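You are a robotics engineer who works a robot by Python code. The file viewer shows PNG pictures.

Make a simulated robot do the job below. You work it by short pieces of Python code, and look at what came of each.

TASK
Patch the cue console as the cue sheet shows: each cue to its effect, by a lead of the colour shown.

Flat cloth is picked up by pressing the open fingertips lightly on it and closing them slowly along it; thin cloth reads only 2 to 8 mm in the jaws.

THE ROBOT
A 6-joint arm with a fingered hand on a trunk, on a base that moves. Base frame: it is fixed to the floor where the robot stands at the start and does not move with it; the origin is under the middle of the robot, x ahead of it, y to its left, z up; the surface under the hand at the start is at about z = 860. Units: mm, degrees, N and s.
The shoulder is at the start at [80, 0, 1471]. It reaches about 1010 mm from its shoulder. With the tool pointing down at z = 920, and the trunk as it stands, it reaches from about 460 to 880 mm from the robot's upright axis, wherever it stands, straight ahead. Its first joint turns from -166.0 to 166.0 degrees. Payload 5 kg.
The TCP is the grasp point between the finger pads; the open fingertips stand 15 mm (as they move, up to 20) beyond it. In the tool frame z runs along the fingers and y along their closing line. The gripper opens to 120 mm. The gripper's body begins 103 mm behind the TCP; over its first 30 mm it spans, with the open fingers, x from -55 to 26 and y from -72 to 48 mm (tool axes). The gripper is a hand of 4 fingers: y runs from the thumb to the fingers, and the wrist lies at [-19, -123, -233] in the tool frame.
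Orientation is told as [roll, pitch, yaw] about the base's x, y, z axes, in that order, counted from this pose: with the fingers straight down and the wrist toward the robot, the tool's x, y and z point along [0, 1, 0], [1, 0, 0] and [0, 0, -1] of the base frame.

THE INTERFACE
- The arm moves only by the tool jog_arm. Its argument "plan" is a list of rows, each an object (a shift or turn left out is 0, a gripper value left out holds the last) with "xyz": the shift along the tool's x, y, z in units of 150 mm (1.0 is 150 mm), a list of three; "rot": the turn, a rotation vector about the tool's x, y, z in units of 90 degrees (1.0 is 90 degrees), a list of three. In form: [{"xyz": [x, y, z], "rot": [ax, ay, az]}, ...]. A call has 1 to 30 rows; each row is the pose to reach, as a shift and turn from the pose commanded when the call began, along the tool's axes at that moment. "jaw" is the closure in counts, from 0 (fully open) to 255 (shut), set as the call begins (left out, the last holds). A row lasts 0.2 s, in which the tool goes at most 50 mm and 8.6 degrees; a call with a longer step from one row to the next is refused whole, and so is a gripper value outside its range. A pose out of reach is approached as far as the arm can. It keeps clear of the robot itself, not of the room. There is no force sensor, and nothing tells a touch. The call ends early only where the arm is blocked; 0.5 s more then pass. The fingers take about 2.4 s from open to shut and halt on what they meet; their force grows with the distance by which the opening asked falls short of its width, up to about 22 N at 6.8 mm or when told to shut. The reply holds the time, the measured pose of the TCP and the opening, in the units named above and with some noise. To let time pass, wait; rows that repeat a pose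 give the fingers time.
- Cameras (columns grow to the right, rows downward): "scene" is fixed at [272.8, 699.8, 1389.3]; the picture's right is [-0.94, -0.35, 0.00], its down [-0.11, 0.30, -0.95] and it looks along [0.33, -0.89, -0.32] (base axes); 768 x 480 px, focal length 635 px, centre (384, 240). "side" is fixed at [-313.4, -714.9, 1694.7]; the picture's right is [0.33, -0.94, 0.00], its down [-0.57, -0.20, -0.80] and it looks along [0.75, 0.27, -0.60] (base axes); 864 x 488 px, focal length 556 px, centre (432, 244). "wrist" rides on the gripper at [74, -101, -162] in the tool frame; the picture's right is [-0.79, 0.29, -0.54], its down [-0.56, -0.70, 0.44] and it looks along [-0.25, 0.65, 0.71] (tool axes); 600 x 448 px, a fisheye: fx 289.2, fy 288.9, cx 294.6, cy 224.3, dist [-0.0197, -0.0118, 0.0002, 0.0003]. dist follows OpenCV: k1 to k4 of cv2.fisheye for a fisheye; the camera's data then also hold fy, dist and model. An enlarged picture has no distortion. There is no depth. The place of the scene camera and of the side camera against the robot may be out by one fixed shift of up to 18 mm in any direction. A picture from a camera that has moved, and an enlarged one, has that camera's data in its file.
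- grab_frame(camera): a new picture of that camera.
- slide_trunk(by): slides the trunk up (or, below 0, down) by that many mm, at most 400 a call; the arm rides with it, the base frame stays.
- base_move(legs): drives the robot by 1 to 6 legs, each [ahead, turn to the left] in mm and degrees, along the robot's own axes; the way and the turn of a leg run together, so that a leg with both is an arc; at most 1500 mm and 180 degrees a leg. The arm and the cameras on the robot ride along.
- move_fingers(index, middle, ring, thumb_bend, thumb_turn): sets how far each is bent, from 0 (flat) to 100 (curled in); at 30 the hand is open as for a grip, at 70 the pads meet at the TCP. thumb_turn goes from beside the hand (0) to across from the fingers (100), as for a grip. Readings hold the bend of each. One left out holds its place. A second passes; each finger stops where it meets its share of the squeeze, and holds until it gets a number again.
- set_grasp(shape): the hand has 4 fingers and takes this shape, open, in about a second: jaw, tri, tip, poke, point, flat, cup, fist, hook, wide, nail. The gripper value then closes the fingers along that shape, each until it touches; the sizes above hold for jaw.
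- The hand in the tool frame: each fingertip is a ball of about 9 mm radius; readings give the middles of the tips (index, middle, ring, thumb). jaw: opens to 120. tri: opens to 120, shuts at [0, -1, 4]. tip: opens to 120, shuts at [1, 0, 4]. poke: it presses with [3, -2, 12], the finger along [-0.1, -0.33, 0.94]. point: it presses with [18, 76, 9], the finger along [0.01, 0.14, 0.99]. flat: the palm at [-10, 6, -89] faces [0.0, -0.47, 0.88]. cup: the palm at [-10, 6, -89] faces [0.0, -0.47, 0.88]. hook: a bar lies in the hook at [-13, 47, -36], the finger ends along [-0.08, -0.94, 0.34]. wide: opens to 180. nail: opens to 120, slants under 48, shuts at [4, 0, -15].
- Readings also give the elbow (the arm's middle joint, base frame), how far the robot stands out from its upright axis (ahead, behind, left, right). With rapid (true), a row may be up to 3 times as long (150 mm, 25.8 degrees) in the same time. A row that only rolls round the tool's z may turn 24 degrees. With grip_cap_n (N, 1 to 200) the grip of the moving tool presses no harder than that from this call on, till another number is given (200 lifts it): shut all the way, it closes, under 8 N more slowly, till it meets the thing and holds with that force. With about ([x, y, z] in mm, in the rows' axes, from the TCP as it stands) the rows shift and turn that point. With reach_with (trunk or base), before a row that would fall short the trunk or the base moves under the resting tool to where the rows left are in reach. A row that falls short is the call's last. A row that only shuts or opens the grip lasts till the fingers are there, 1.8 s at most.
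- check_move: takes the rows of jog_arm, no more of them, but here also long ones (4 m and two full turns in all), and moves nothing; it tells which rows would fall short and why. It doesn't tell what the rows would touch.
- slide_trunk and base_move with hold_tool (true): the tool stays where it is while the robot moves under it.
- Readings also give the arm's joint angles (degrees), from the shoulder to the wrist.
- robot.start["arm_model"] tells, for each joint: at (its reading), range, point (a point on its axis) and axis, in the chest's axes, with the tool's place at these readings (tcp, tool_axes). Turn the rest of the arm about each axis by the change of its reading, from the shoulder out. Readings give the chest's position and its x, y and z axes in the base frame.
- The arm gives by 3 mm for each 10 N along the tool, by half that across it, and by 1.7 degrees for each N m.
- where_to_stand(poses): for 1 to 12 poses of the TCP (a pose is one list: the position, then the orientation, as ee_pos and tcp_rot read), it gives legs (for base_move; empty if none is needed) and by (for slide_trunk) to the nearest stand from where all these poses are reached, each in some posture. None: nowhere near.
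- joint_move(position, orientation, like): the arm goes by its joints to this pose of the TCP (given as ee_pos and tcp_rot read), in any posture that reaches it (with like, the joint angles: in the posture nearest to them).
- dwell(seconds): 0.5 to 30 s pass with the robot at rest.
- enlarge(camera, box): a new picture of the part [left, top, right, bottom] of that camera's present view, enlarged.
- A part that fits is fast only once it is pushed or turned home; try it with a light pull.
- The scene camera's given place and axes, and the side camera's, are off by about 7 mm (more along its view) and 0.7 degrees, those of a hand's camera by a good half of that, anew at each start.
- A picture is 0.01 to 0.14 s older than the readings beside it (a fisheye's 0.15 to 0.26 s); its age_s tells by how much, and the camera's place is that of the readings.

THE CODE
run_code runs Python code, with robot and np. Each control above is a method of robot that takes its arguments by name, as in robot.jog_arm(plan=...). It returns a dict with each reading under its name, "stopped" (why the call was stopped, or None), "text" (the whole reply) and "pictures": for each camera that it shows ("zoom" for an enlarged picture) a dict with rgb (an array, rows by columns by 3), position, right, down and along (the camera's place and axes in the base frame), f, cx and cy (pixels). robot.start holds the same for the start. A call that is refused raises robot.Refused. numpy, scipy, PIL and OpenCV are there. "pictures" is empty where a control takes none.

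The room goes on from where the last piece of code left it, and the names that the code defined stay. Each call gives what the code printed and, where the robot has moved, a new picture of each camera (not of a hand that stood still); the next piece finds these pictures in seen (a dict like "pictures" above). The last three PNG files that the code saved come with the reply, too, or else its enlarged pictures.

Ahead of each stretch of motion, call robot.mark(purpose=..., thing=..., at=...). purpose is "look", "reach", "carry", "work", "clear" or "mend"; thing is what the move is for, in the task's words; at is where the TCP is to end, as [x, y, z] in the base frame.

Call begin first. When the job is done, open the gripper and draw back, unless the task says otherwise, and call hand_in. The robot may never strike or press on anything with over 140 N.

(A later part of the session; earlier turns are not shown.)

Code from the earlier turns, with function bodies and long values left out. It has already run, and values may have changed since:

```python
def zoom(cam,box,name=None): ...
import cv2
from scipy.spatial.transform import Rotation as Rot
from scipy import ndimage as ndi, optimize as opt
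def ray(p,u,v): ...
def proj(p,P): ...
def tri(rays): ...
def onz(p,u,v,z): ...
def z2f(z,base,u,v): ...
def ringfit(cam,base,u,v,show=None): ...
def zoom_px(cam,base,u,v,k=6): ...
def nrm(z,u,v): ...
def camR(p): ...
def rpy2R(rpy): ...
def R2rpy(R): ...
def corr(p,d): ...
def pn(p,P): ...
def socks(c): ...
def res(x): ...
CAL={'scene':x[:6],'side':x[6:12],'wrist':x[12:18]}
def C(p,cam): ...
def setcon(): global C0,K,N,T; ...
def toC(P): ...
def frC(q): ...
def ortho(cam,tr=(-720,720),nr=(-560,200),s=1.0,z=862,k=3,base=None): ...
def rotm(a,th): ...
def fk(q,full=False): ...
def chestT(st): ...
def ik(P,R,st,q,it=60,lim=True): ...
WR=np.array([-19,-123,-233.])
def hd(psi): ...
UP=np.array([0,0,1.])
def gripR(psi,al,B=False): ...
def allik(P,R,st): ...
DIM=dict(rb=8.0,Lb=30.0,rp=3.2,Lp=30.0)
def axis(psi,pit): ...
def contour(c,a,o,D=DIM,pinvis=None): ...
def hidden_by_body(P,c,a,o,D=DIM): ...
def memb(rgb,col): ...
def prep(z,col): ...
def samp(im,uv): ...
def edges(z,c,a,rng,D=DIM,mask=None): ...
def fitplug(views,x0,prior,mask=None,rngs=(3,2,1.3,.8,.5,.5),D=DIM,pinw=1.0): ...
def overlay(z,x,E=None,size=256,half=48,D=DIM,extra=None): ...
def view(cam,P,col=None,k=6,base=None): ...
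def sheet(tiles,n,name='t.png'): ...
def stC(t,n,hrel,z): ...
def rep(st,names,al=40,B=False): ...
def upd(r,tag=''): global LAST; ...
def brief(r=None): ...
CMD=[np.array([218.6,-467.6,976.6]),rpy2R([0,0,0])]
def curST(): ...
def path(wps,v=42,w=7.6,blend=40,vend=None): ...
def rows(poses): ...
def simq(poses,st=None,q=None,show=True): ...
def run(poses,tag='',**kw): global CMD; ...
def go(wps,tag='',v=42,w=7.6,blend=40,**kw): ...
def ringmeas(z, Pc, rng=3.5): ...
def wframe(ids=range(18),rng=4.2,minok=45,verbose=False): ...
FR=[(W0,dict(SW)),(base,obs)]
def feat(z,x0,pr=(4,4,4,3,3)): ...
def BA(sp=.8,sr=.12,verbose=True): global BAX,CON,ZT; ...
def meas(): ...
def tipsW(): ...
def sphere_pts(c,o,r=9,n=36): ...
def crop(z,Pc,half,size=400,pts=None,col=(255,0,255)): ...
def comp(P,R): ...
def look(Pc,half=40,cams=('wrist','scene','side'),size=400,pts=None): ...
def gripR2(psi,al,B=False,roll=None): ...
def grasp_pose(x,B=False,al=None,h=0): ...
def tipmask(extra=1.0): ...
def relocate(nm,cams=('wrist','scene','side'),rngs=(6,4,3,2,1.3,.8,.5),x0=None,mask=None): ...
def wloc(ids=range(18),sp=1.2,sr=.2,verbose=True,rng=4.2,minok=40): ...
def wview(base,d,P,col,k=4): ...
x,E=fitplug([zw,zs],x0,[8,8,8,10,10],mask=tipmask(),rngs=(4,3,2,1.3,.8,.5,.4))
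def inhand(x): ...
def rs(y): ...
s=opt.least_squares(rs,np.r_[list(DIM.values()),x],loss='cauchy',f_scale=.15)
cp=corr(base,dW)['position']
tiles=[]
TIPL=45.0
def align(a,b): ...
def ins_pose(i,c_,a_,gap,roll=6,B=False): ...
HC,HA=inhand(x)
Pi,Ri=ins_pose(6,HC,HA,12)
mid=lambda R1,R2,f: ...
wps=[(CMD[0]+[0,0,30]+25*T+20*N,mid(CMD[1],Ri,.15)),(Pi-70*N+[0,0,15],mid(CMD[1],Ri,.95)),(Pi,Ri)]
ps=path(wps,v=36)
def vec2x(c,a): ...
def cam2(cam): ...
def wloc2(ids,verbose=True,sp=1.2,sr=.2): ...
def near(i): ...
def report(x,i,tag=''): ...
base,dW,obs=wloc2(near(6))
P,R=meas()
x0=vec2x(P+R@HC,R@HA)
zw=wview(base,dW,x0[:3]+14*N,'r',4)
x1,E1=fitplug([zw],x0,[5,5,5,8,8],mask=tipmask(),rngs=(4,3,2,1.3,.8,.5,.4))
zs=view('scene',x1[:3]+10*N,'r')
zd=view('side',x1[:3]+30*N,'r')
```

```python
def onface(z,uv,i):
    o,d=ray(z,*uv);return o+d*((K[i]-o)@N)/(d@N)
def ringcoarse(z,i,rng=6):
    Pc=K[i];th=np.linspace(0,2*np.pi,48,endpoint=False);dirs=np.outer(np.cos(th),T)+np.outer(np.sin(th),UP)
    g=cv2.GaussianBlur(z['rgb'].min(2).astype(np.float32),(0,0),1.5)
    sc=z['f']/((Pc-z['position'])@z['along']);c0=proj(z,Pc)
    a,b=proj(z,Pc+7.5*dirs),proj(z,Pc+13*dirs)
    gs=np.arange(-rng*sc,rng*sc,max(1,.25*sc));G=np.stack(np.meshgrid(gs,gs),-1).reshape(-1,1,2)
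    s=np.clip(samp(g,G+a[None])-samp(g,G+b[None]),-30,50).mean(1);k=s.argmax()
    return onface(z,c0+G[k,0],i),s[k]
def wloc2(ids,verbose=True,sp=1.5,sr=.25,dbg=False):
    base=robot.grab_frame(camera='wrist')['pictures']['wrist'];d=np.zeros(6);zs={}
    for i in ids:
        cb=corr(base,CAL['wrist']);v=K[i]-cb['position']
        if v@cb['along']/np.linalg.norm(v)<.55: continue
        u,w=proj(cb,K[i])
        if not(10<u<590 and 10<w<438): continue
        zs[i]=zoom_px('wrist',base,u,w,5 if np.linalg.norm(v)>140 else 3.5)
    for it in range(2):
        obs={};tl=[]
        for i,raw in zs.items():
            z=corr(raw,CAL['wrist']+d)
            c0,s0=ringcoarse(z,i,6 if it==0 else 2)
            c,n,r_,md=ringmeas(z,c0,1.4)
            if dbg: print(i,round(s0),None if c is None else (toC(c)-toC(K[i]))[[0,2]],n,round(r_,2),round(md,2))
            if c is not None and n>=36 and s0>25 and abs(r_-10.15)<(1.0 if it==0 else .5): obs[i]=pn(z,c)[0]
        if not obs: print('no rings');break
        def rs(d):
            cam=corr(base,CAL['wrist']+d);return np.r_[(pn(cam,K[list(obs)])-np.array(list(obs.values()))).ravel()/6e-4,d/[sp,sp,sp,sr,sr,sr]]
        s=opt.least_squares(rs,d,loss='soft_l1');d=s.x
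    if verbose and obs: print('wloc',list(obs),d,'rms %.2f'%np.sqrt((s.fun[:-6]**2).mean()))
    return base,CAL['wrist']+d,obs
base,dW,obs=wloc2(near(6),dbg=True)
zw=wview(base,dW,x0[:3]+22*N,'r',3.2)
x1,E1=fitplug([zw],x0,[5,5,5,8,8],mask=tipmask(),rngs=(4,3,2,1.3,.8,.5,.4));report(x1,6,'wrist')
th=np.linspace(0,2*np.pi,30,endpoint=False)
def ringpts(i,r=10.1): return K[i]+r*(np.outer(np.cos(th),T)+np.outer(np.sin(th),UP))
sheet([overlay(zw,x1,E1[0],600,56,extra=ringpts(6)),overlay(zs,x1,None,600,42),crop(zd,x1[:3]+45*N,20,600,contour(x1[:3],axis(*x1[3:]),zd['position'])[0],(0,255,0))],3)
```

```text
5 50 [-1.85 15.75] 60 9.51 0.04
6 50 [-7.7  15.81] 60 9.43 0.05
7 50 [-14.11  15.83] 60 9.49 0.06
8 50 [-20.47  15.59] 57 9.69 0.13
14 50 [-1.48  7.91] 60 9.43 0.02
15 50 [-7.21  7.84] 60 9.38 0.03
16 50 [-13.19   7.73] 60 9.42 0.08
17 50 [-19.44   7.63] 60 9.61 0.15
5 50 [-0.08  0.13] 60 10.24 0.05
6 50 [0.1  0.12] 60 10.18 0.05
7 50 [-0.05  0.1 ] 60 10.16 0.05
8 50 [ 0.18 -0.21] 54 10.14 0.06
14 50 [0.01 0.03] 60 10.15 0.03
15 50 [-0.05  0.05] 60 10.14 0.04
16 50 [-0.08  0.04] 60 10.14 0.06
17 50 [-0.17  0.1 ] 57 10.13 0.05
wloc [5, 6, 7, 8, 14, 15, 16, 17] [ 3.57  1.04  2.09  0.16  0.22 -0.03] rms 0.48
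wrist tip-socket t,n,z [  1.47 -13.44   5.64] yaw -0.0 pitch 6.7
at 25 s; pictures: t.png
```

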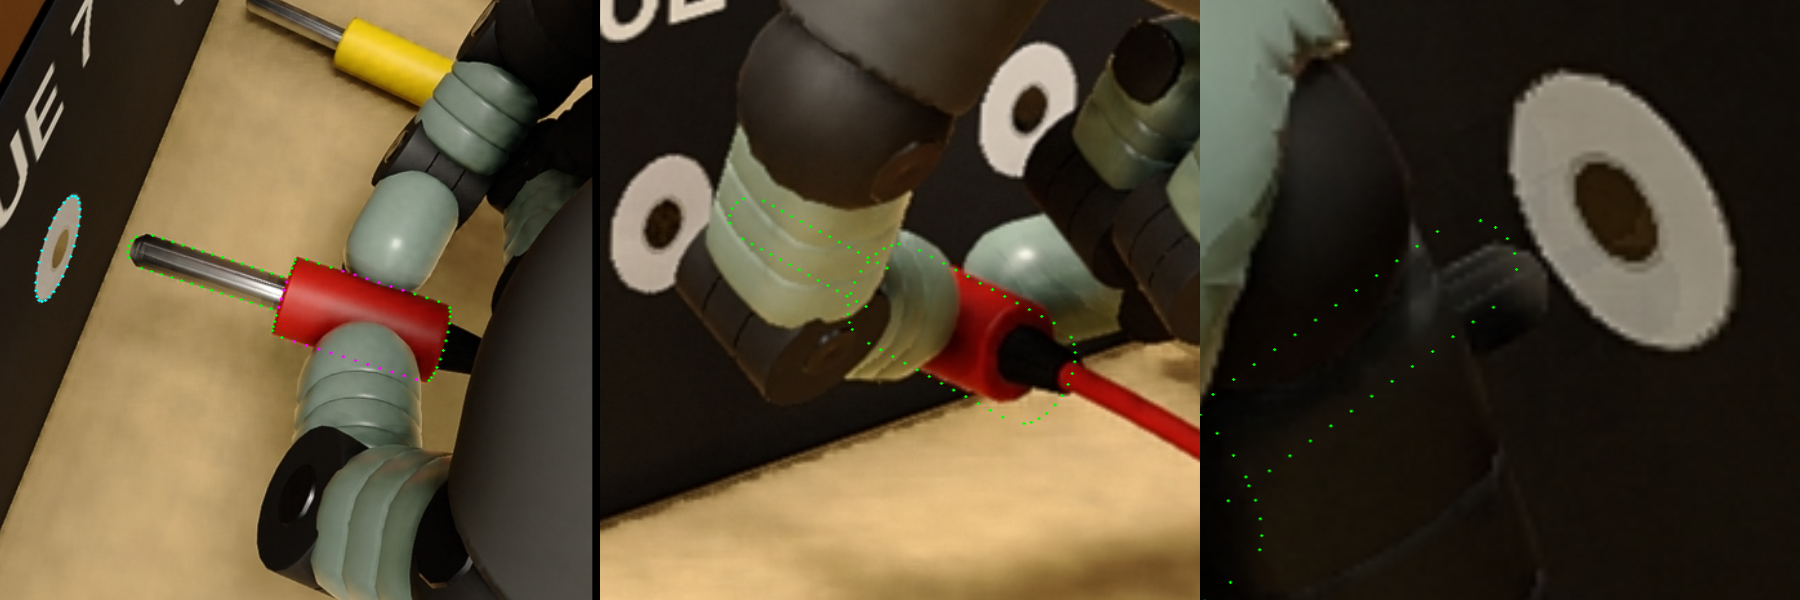

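```python
FR.append((base,obs))
def bright(z,col,g=.45):
    q=dict(z);q['rgb']=(255*(z['rgb']/255.)**g).astype(np.uint8);m=z['m'];prep(q,col);q['m']=m;return q
def fitplug2(views,x0,prior,masks,rngs=(3,2,1.3,.8,.5,.5),pts=(),wts=None):
    x=np.array(x0,float);xp=x.copy();prior=np.array(prior,float);wts=wts or [1]*len(views)
    for it,rng in enumerate(rngs):
        E=[]
        for z,m in zip(views,masks):
            e=list(edges(z,x[:3],axis(*x[3:]),rng,DIM,None))
            P=contour(x[:3],axis(*x[3:]),z['position'])[0];s=(P-x[:3])@axis(*x[3:])
            e[2]=e[2]&m(P,z['position'],s,e[3]);E.append(e)
        def rs(x):
            out=[]
            for z,(q,n,ok,kind,sc),wt in zip(views,E,wts):
                P=contour(x[:3],axis(*x[3:]),z['position'])[0]
                e=(((proj(z,P)-q)*n).sum(1)*np.where(kind==3,.5,1))[ok]/sc/(rng*.3)
                out.append(wt*np.sign(e)*np.sqrt(np.log1p(e*e)))
            for z,s_,uv,sg in pts:
                sc=z['f']/((x[:3]-z['position'])@z['along']);out.append((proj(z,x[:3]+s_*axis(*x[3:]))-uv)/sc/sg)
            return np.concatenate(out+[(x-xp)/prior])
        x=opt.least_squares(rs,x,max_nfev=20).x
    return x,E
tm=tipmask()
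mW=lambda P,o,s,k:tm(P,o)
mS=lambda P,o,s,k:(s<-7)
mD=lambda P,o,s,k:(s>38.5)
zdb=bright(zd,'r')
xs=x0.copy();xs[:3]+=-2*N+1*T-1*UP
x,E=fitplug2([zw,zs,zdb],xs,[5,5,5,4,3],[mW,mS,mD],rngs=(3,2,1.3,.8,.5,.4));report(x,6,'three')
x2,E2=fitplug2([zw,zs],x,[5,5,5,4,3],[mW,mS],rngs=(.8,.5,.4));report(x2,6,'w+s')
x3,E3=fitplug2([zw],x,[5,5,5,4,3],[mW],rngs=(.8,.5,.4));report(x3,6,'w')
cp,cR=cam2(corr(base,dW));print('in cam',cR.T@(x[:3]-cp),cR.T@axis(*x[3:])*100)
sheet([overlay(zw,x,E[0],600,50,extra=ringpts(6)),overlay(zs,x,E[1],600,36),crop(zdb,x[:3]+45*N,20,600,contour(x[:3],axis(*x[3:]),zd['position'])[0],(0,255,0))],3)
```

```text
three tip-socket t,n,z [  2.66 -13.2    3.03] yaw 2.3 pitch 1.7
w+s tip-socket t,n,z [  2.9  -13.22   2.48] yaw 2.5 pitch 1.2
w tip-socket t,n,z [  2.76 -13.27   2.82] yaw 2.8 pitch 0.7
in cam [ -0.8   39.85 187.11] [-95.42 -29.87   1.89]
at 25 s; pictures: t.png
```

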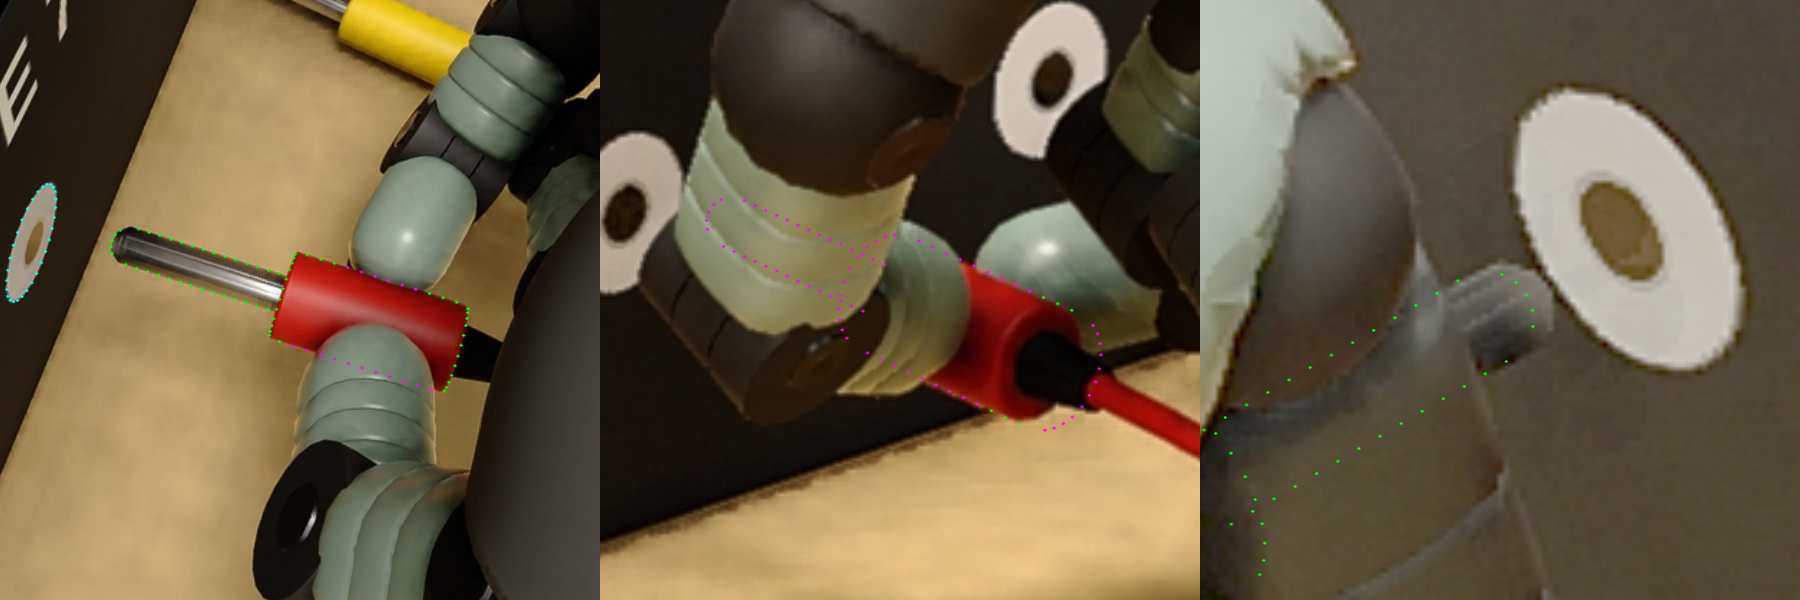

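```python
r=upd(robot.dwell(seconds=0.5));brief()
base,dW,obs=wloc2(near(6));FR[-1]=(base,obs)
zw=wview(base,dW,x[:3]+22*N,'r',3.2);zs=view('scene',x[:3]+10*N,'r');zd=view('side',x[:3]+30*N,'r');zdb=bright(zd,'r');tm=tipmask()
xs=x.copy();xs[:3]+=2*N
x,E=fitplug2([zw,zs,zdb],xs,[5,5,5,4,3],[mW,mS,mD],rngs=(3,2,1.3,.8,.5,.4));report(x,6,'three')
x2,E2=fitplug2([zw,zs],x,[5,5,5,4,3],[mW,mS],rngs=(.8,.5,.4));report(x2,6,'w+s')
x3,E3=fitplug2([zw],x,[5,5,5,4,3],[mW],rngs=(.8,.5,.4));report(x3,6,'w')
cp,cR=cam2(corr(base,dW));print('in cam',cR.T@(x[:3]-cp),cR.T@axis(*x[3:])*100)
sheet([overlay(zw,x,E[0],500,50,extra=ringpts(6)),overlay(zs,x,E[1],500,36),crop(zdb,x[:3]+45*N,20,500,contour(x[:3],axis(*x[3:]),zd['position'])[0],(0,255,0))],3)
```

```text
t=25.0 stop=None C=[155.5 -56.6 897.3] w=7.1 q=[41.0, 32.8, 0.0, 57.0, -31.9, -66.6, 101.1] chest=[-0.6, -0.4, 1471.2] err(C)=[0.7 0.3 3.1] rot=[ 0.36  0.11 -0.23]
   tips [[5.1, 11.0, -13.7], [-11.0, -2.2, -68.9], [-33.1, -4.9, -78.2], [3.8, -17.4, -17.4]] bend [75.0, 100.0, 100.0, 48.0, 100.0]
wloc [5, 6, 7, 8, 14, 15, 16, 17] [1.74 0.94 1.89 0.14 0.16 0.04] rms 0.42
three tip-socket t,n,z [  2.58 -11.55   2.6 ] yaw 3.2 pitch 0.4
w+s tip-socket t,n,z [  2.35 -11.53   3.13] yaw 3.0 pitch 0.9
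w tip-socket t,n,z [  2.42 -11.58   2.83] yaw 3.0 pitch 0.5
in cam [ -0.75  39.86 186.56] [-95.38 -29.66   4.83]
at 25 s; pictures: scene, wrist, side, t.png
```

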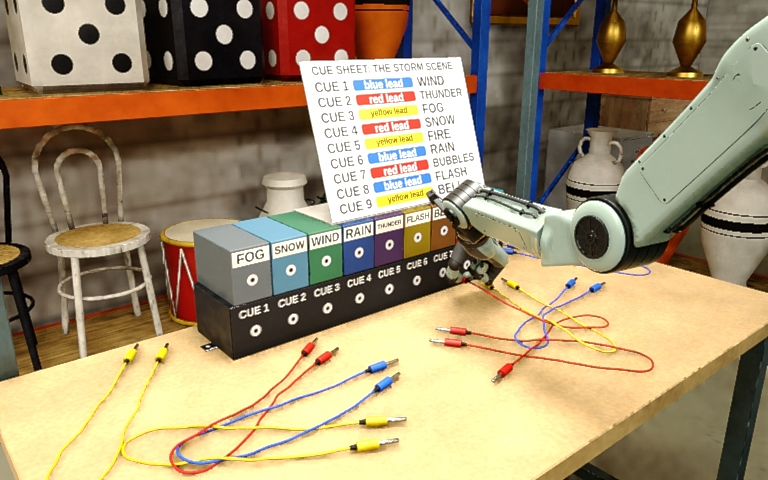

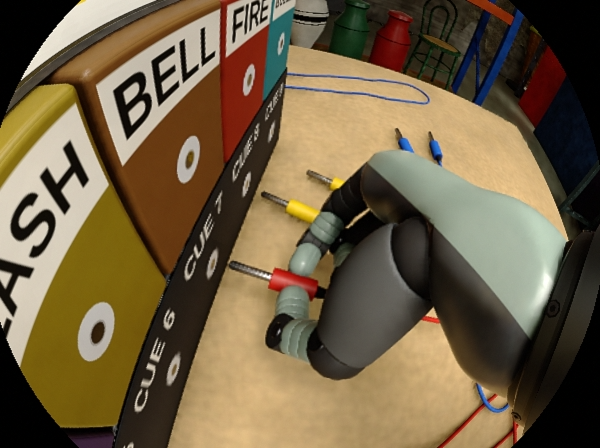

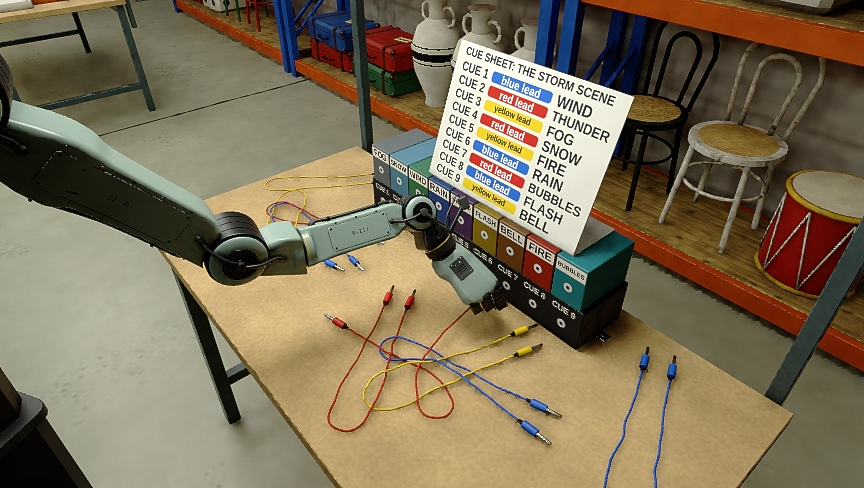

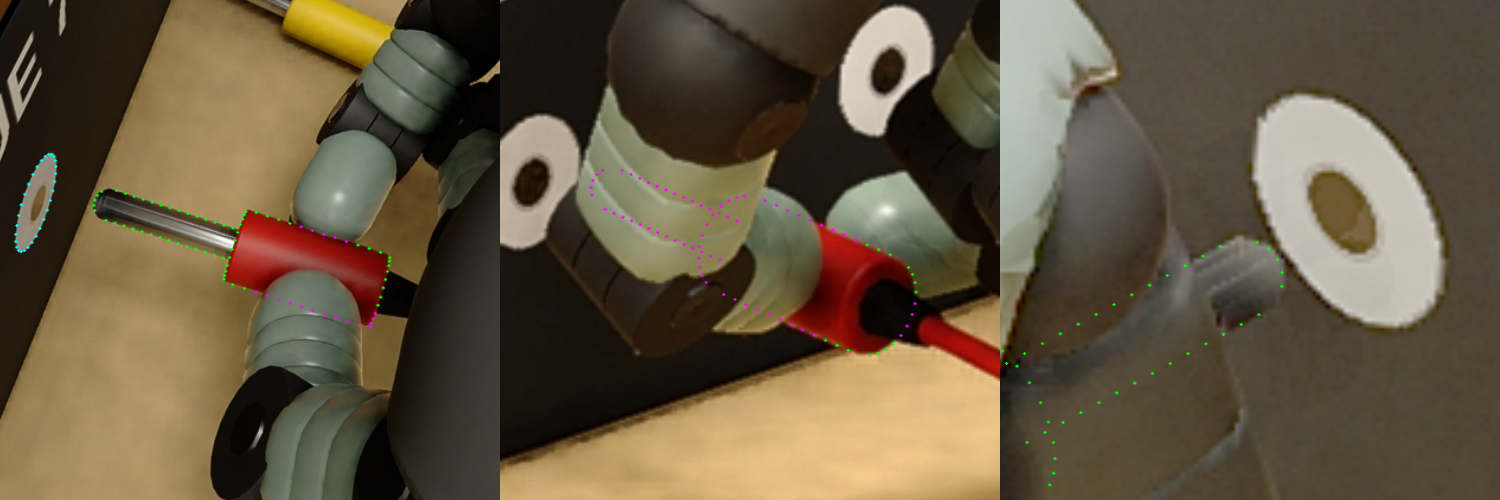

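```python
def aligned(x,i,gap):
    # commanded pose that puts the measured plug on the socket's axis
    a=axis(*x[3:]);tip=x[:3]+TIPL*a;dR=align(a,N)
    return K[i]-gap*N+dR@(CMD[0]-tip),dR@CMD[1]
def measure(i,col,x0,show=True,fixed=True,mD=None,prior=(5,5,5,4,2.5),rngs=(3,2,1.3,.8,.5,.4)):
    base,dW,obs=wloc2(near(i));tm=tipmask()
    zw=wview(base,dW,x0[:3]+22*N,col,3.2)
    def mW(P,o,s,k): return tm(P,o)&((P-K[i])@N<-.3)
    x,E=fitplug2([zw],x0,prior,[mW],rngs=rngs);d=report(x,i,'wrist')
    tiles=[overlay(zw,x,E[0],480,50,extra=ringpts(i))]
    if fixed:
        zs=view('scene',x[:3]+15*N,col);zd=view('side',x[:3]+25*N,col)
        for z in(zs,zd):
            tiles.append(crop(bright(z,col,.6),x[:3]+15*axis(*x[3:]),36,480,contour(x[:3],axis(*x[3:]),z['position'])[0],(0,255,0)))
    if show: sheet(tiles,3)
    global MW;MW=(base,dW,obs,zw,E)
    return x
def carried(x,old):
    # the plug's pose after the commanded pose went from old to CMD
    dR=CMD[1]@old[1].T;return vec2x(CMD[0]+dR@(x[:3]-old[0]),dR@axis(*x[3:]))
robot.mark(purpose='work',thing='plug the red lead into cue 7',at=(K[6]-18*N).round().tolist())
x=(x+x2+x3)/3;old=list(CMD)
r=go([aligned(x,6,3)],'align',v=8,w=2)
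upd(robot.dwell(seconds=0.5))
x=measure(6,'r',carried(x,old))
```

```text
rows 4 maxerr 0.0 qmin [ 41.  33.  54. -32. -66.  99.] qmax [ 41.  34.  56. -31. -64. 101.] maxstep 1 elbow [ -20. -497. 1152.]
t=26.1 stop=None C=[154.4 -48.7 893.5] w=7.1 q=[41.3, 34.0, 0.0, 54.5, -31.3, -64.5, 98.8] chest=[-0.6, -0.5, 1471.2] err(C)=[-0.3 -0.2  1.7] rot=[-0.11  0.07  0.16]
   tips [[6.1, 11.2, -14.9], [-11.0, -2.2, -68.9], [-33.1, -4.9, -78.2], [2.7, -17.9, -16.6]] bend [75.0, 100.0, 100.0, 48.0, 100.0]
wloc [5, 6, 7, 8, 14, 15, 16, 17] [ 1.39  2.48  2.37  0.06  0.17 -0.01] rms 0.47
wrist tip-socket t,n,z [-1.28 -3.79 -0.83] yaw -1.0 pitch 0.4
at 27 s; pictures: scene, wrist, side, t.png
```

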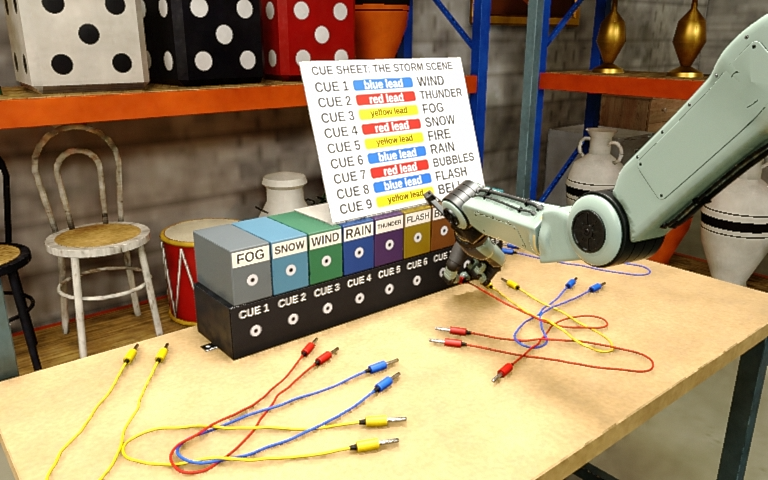

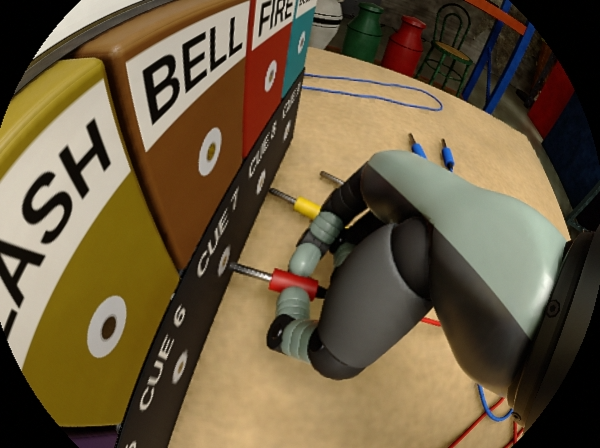

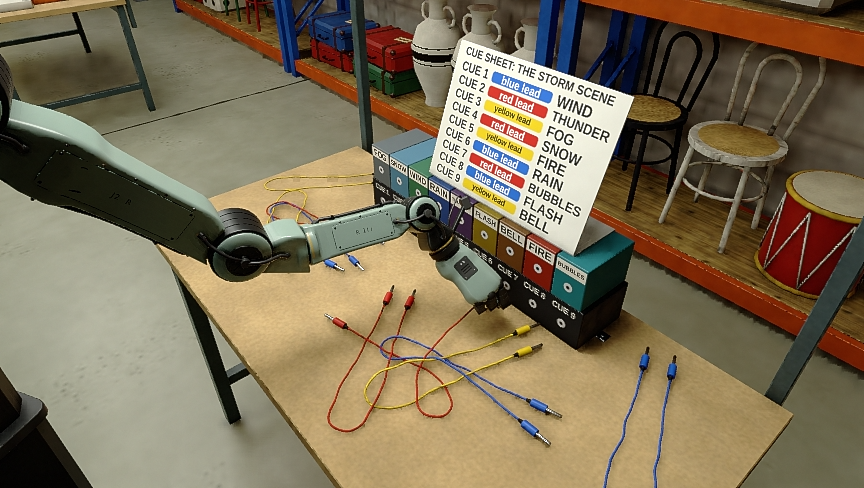

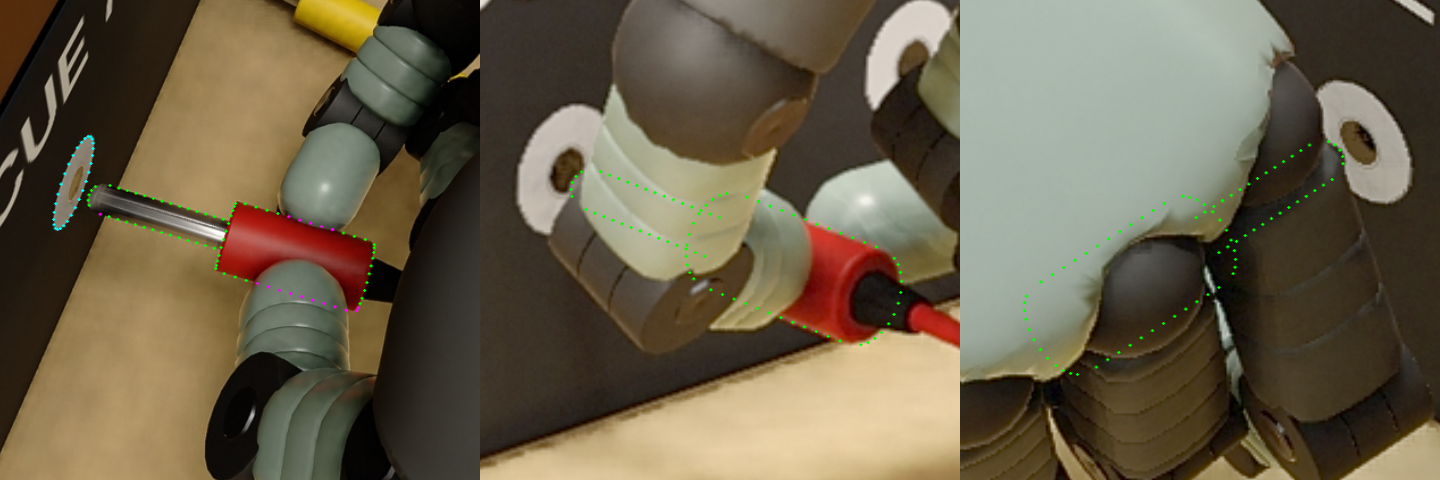

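```python
old=list(CMD)
Pa,Ra=aligned(x,6,0)
ps=[(Pa+N*d,Ra) for d in(-2.5,-1,1.5,4.5,7,8)]
r=run(ps,'enter')
upd(robot.dwell(seconds=0.5))
x=measure(6,'r',carried(x,old))
```

```text
t=28.0 stop=None C=[155.1 -37.  893.1] w=7.1 q=[40.9, 37.2, 0.0, 49.0, -32.4, -63.8, 101.1] chest=[-0.7, -0.4, 1471.2] err(C)=[-0.1 -0.1  0.1] rot=[-0.02 -0.32  0.03]
   tips [[6.1, 11.2, -14.9], [-11.0, -2.2, -68.9], [-33.1, -4.9, -78.2], [2.7, -17.9, -16.6]] bend [75.0, 100.0, 100.0, 48.0, 100.0]
wloc [5, 6, 7, 14, 15, 16] [0.99 0.6  1.45 0.13 0.2  0.05] rms 0.55
wrist tip-socket t,n,z [0.02 7.71 0.14] yaw -0.2 pitch 0.8
at 29 s; pictures: scene, wrist, side, t.png
```

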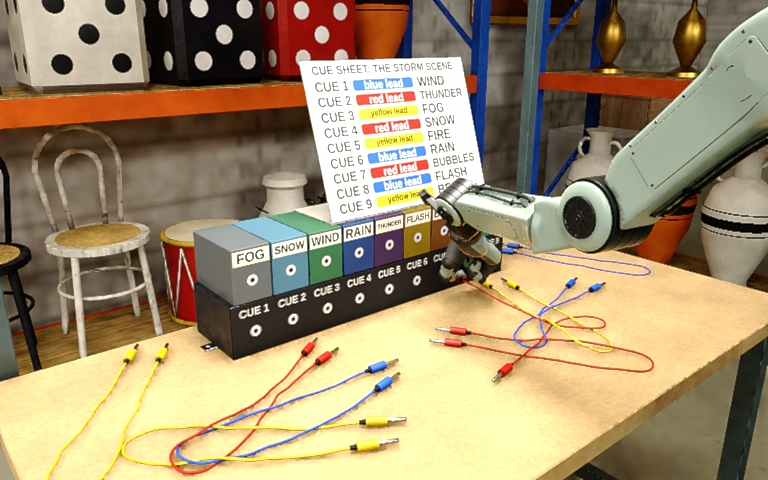

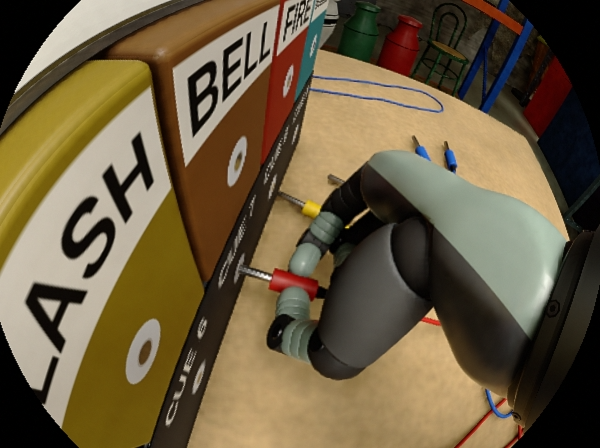

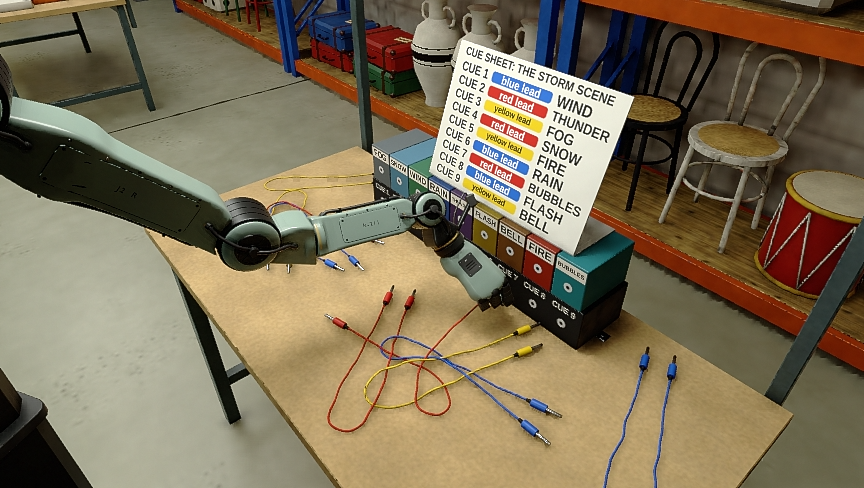

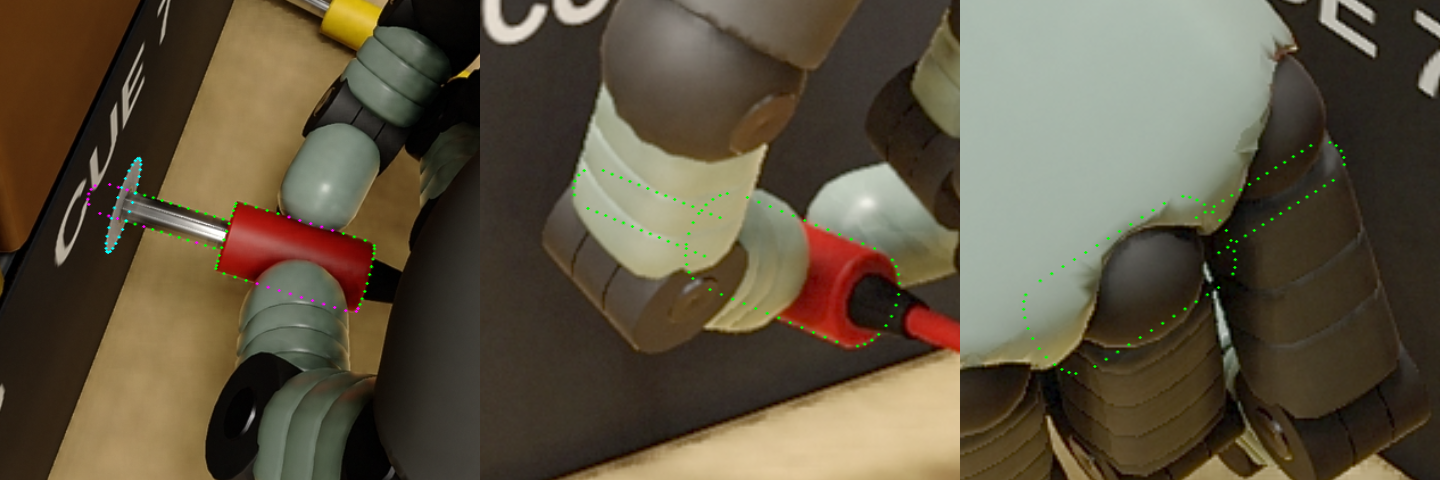

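```python
old=list(CMD)
P,R=CMD
r=run([(P+N*d,R) for d in(3,8,13,18,22,24,24.5)],'home',grip_cap_n=12)
upd(robot.dwell(seconds=0.5))
x0=carried(x,old);x0[:3]-=2*N
x=measure(6,'r',x0)
```

```text
t=30.2 stop=None C=[155.5 -14.9 893. ] w=7.7 q=[40.5, 43.4, 0.0, 37.2, -34.2, -59.5, 104.9] chest=[-0.7, 0.9, 1471.1] err(C)=[ 0.3 -2.5  0. ] rot=[-0.15 -0.21  0.08]
   tips [[6.1, 11.2, -14.9], [-11.0, -2.2, -68.9], [-33.1, -4.9, -78.2], [2.2, -17.1, -16.5]] bend [75.0, 100.0, 100.0, 48.0, 100.0]
wloc [14, 15] [ 0.44  0.59  2.42 -0.05  0.03  0.02] rms 0.03
wrist tip-socket t,n,z [ 0.45 30.21  0.21] yaw 0.4 pitch 0.9
at 31 s; pictures: scene, wrist, side, t.png
```

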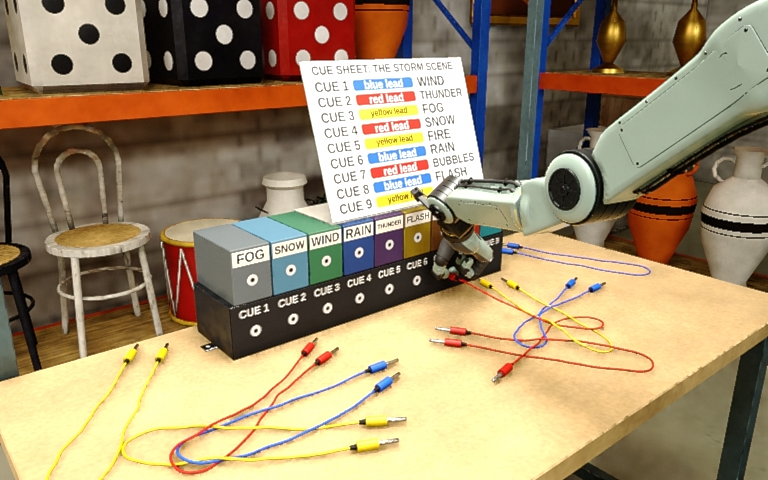

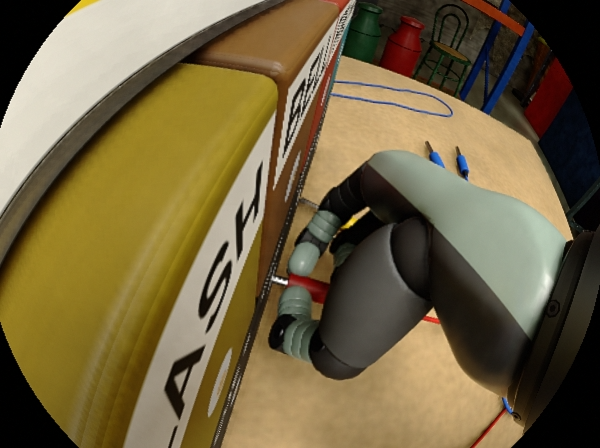

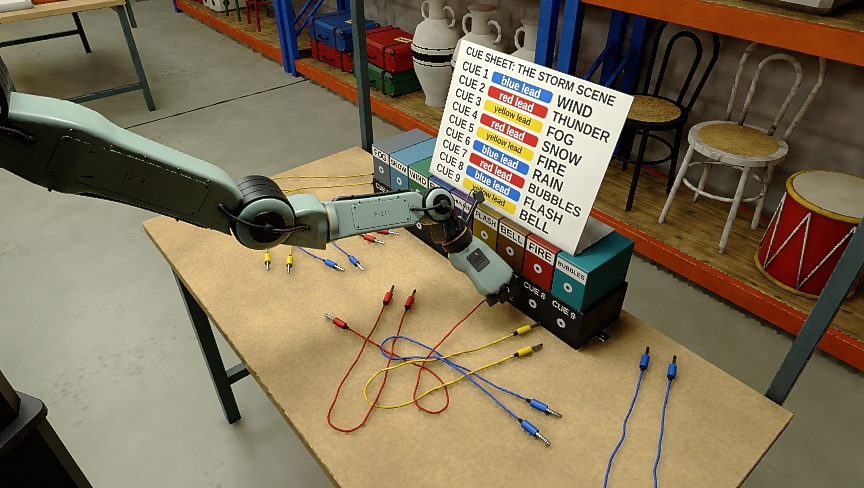

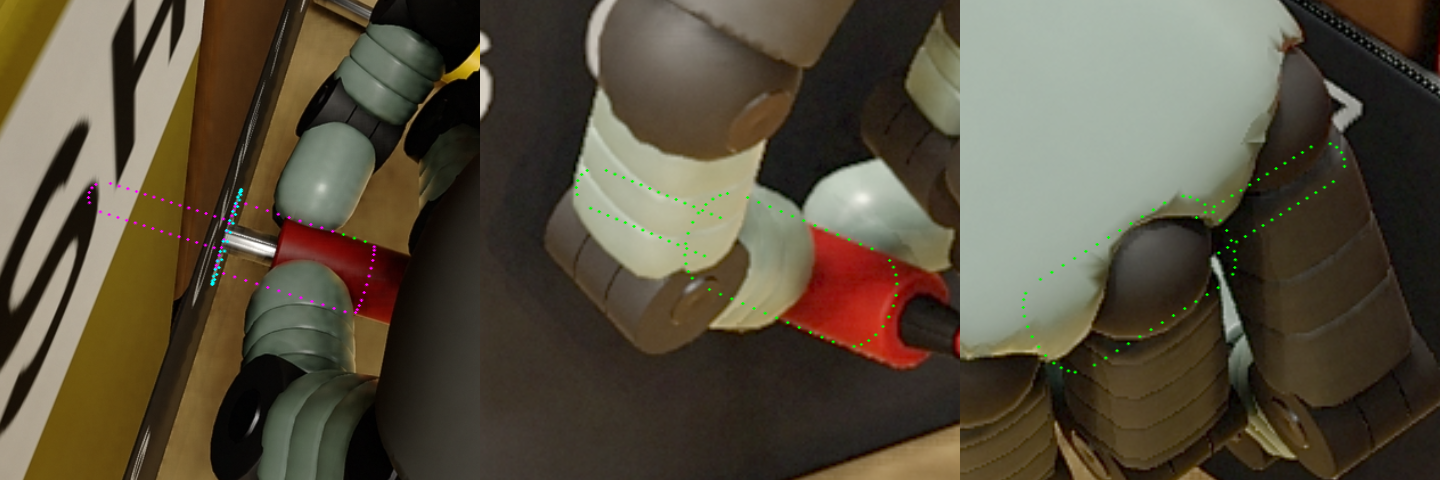

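```python
def depth(i,col,d0,cams=('scene','side'),show=True,smax=-3):
    # depth of the pin in socket i from the fixed cameras (the plug lies on the socket's axis)
    out={};tiles=[]
    for cm in cams:
        z=view(cm,K[i]-25*N,col)
        best=None
        for d in np.arange(d0-12,d0+8,.5):
            c=K[i]+N*(d-TIPL);q,n,ok,kind,sc=edges(z,c,N,.45)
            P=contour(c,N,z['position'])[0];s=(P-c)@N
            sc_=(ok&(kind==2)).sum()+.3*(ok&(kind==0)).sum()
            if best is None or sc_>best[0]: best=(sc_,d)
        x0=vec2x(K[i]+N*(best[1]-TIPL),N)
        mk=lambda P,o,s,k:((k==0)|(k==2))
        # free only the depth and the tilt about the mouth
        y=np.array([best[1],0,0.])
        def pose(y):
            a=axis(y[1],y[2]);return np.r_[K[i]+a*(y[0]-TIPL),y[1],y[2]]
        for rng in(1.2,.8,.5):
            x=pose(y);e=list(edges(z,x[:3],axis(*x[3:]),rng));q,n,ok,kind,sc=e;ok=ok&((kind==0)|(kind==2));e[2]=ok
            def rs(y):
                x=pose(y);P=contour(x[:3],axis(*x[3:]),z['position'])[0]
                return np.r_[(((proj(z,P)-q)*n).sum(1))[ok]/sc/.25,y[1:]/1.0]
            y=opt.least_squares(rs,y,loss='cauchy').x
        print(cm,'depth %.1f tilt'%y[0],y[1:],'n',(ok&(kind==2)).sum(),ok.sum());out[cm]=y[0]
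        tiles.append(overlay(z,np.r_[pose(y)[:3],y[1:]],e,450,40))
    if show: sheet(tiles,len(tiles))
    return out,tiles
o,_=depth(6,'r',20,('scene',))
xp=vec2x(K[6]+N*(o['scene']-TIPL),N);tw=tipsW()
for j in(0,3): print('pad rel plug centre t,n,z',toC(tw[j])-toC(xp[:3]))
```

```text
scene depth 18.8 tilt [0.37 1.03] n 7 28
pad rel plug centre t,n,z [15.55  9.89  2.68]
pad rel plug centre t,n,z [-12.84   7.57   5.39]
at 31 s; pictures: t.png
```

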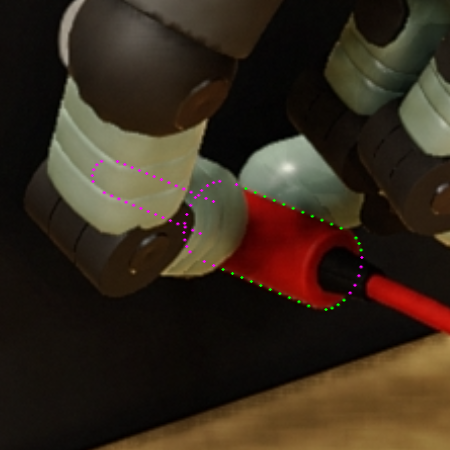

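```python
P,R=CMD;PH=P.copy()   # commanded pose of the first push (2.5 mm of it was give)
JW=lambda w:int(round(255*(1-w/120)))
r=run([(P-N*d,R) for d in(2,3,8,15,19,20)],'slide back',jaw=JW(17))
r=run([tuple(CMD)],'close',jaw=255,grip_cap_n=200)
o,t1=depth(6,'r',19,('scene',));xp=vec2x(K[6]+N*(o['scene']-TIPL),N);tw=tipsW()
for j in(0,3): print('pad rel plug centre t,n,z',toC(tw[j])-toC(xp[:3]))
t1+=look(xp[:3],cams=('wrist',),size=450,half=40)
P,R=CMD
r=run([(P+N*d,R) for d in(2,5,8,11,13,14)],'home')
upd(robot.dwell(seconds=0.5));brief()
o,t2=depth(6,'r',27,('scene',));xp=vec2x(K[6]+N*(o['scene']-TIPL),N);tw=tipsW()
for j in(0,3): print('pad rel plug centre t,n,z',toC(tw[j])-toC(xp[:3]))
t2+=look(xp[:3],cams=('wrist',),size=450,half=40)
sheet(t1+t2,2)
```

```text
t=32.3 stop=None C=[154.6 -32.  893.5] w=18.6 q=[40.8, 38.4, 0.0, 46.7, -32.7, -62.8, 101.8] chest=[0.6, -0.8, 1471.3] err(C)=[-0.6  0.4  0.5] rot=[-0.15 -0.11  0.08]
   tips [[4.7, 18.1, -15.2], [-11.1, -4.0, -58.4], [-33.4, -8.4, -67.2], [3.4, -18.3, -17.1]] bend [73.0, 94.0, 96.0, 48.0, 100.0]
t=33.4 stop=None C=[154.4 -31.8 893.2] w=7.9 q=[40.8, 38.4, 0.0, 46.7, -32.7, -62.8, 101.9] chest=[0.9, -0.7, 1471.3] err(C)=[-0.8  0.5  0.2] rot=[-0.15 -0.11  0.08]
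   tips [[5.3, 10.0, -15.8], [-10.5, -4.8, -59.6], [-33.1, -7.8, -68.8], [2.7, -17.4, -16.6]] bend [75.0, 95.0, 97.0, 48.0, 100.0]
scene depth 19.0 tilt [0.46 0.76] n 7 14
pad rel plug centre t,n,z [13.29 -8.34  3.48]
pad rel plug centre t,n,z [-14.12  -9.21   5.91]
t=34.9 stop=None C=[154.7 -22.6 892.7] w=6.8 q=[40.6, 41.0, 0.0, 41.8, -33.5, -61.1, 103.5] chest=[-2.1, 1.3, 1471.1] err(C)=[-0.5 -4.3 -0.3] rot=[-0.15 -0.11  0.08]
   tips [[4.6, 10.6, -13.8], [-10.3, -2.0, -70.6], [-32.9, -4.9, -78.2], [-0.1, -16.3, -16.5]] bend [75.0, 100.0, 100.0, 48.0, 100.0]
t=35.4 stop=None C=[154.6 -22.5 892.7] w=6.8 q=[40.6, 41.0, 0.0, 41.7, -33.4, -61.1, 103.4] chest=[-2.1, 1.2, 1471.1] err(C)=[-0.6 -4.2 -0.3] rot=[-0.15 -0.11  0.08]
   tips [[4.6, 10.6, -13.8], [-10.3, -2.0, -70.6], [-32.9, -4.9, -78.2], [-0.1, -16.3, -16.5]] bend [75.0, 100.0, 100.0, 48.0, 100.0]
scene depth 20.6 tilt [0.45 1.32] n 8 19
pad rel plug centre t,n,z [13.95 -0.49  0.82]
pad rel plug centre t,n,z [-13.06  -4.09   4.06]
at 35 s; pictures: scene, wrist, side, t.png
```

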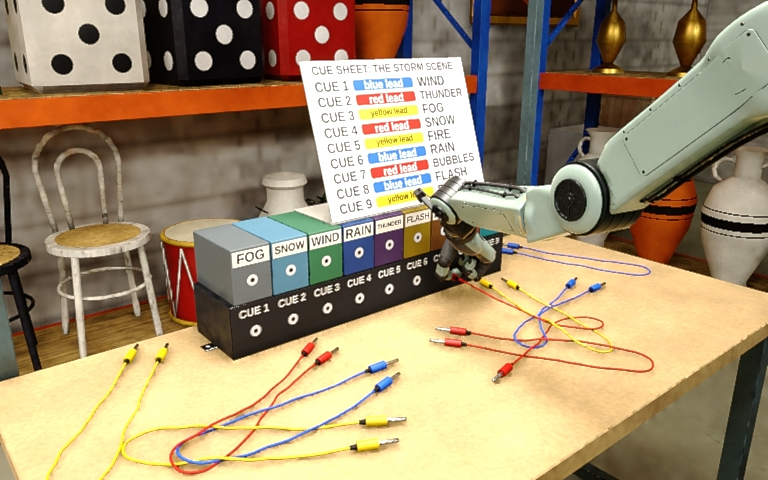

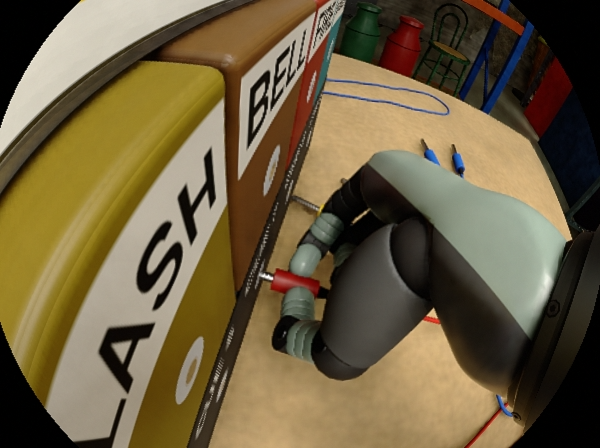

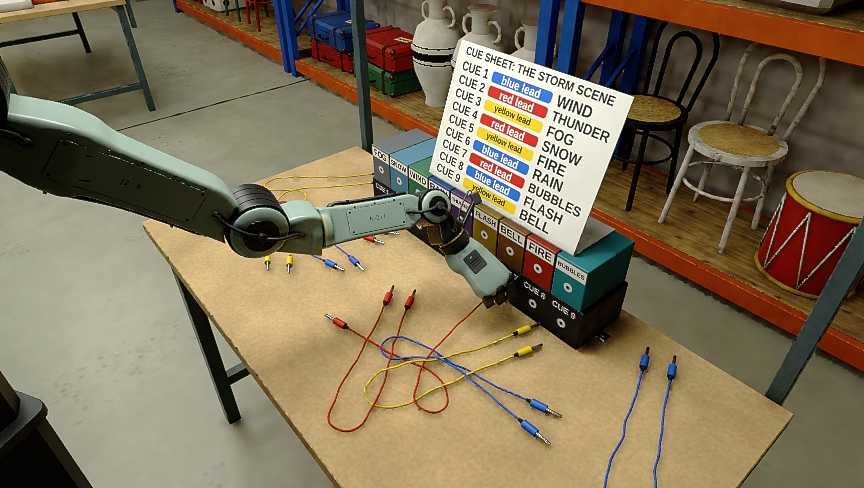

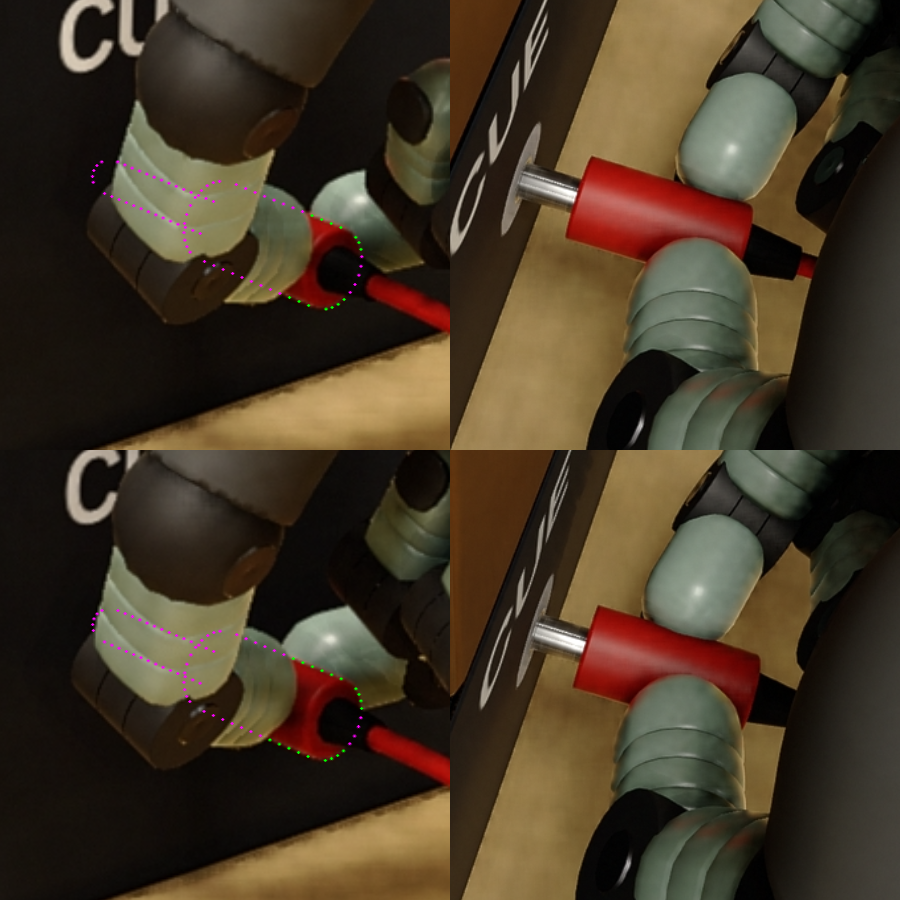

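```python
P,R=CMD
r=run([(P-N*d,R) for d in(2,4.5)],'unload',grip_cap_n=4)
r=run([(P-N*d,R) for d in(6,9,11,12)],'pull')
upd(robot.dwell(seconds=0.5));brief()
o,t2=depth(6,'r',18,('scene',));xp=vec2x(K[6]+N*(o['scene']-TIPL),N);tw=tipsW()
for j in(0,3): print('pad rel plug centre t,n,z',toC(tw[j])-toC(xp[:3]))
t2+=look(xp[:3],cams=('wrist',),size=450,half=40)
sheet(t2,2)
```

```text
t=36.3 stop=None C=[153.9 -23.6 893.9] w=6.8 q=[40.7, 40.5, 0.0, 43.0, -33.2, -61.5, 103.0] chest=[0.4, 0.7, 1470.3] err(C)=[-1.3 -0.7  0.9] rot=[-0.03 -0.04 -0.19]
   tips [[4.6, 10.6, -13.8], [-10.3, -2.0, -70.6], [-32.9, -4.9, -78.2], [4.6, -17.1, -17.1]] bend [75.0, 100.0, 100.0, 48.0, 100.0]
t=37.4 stop=None C=[153.2 -27.7 894.2] w=6.9 q=[40.7, 39.1, 0.0, 45.8, -32.9, -62.5, 102.1] chest=[0.5, -0.3, 1469.9] err(C)=[-2.   2.7  1.2] rot=[-0.03 -0.04 -0.19]
   tips [[6.1, 11.5, -13.4], [-10.6, -3.6, -66.6], [-32.9, -6.2, -74.7], [5.0, -17.2, -16.1]] bend [75.0, 99.0, 100.0, 48.0, 100.0]
t=37.9 stop=None C=[153.1 -27.7 894.2] w=6.9 q=[40.7, 39.1, 0.0, 45.8, -32.9, -62.5, 102.1] chest=[0.6, -0.4, 1469.9] err(C)=[-2.1  2.6  1.2] rot=[-0.03 -0.04 -0.19]
   tips [[6.1, 11.5, -13.4], [-10.6, -3.6, -66.6], [-32.9, -6.2, -74.7], [5.0, -17.2, -16.1]] bend [75.0, 99.0, 100.0, 48.0, 100.0]
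scene depth 22.1 tilt [0.41 1.58] n 8 19
pad rel plug centre t,n,z [13.47 -5.59  2.49]
pad rel plug centre t,n,z [-14.96  -5.96   7.38]
at 38 s; pictures: scene, wrist, side, t.png
```

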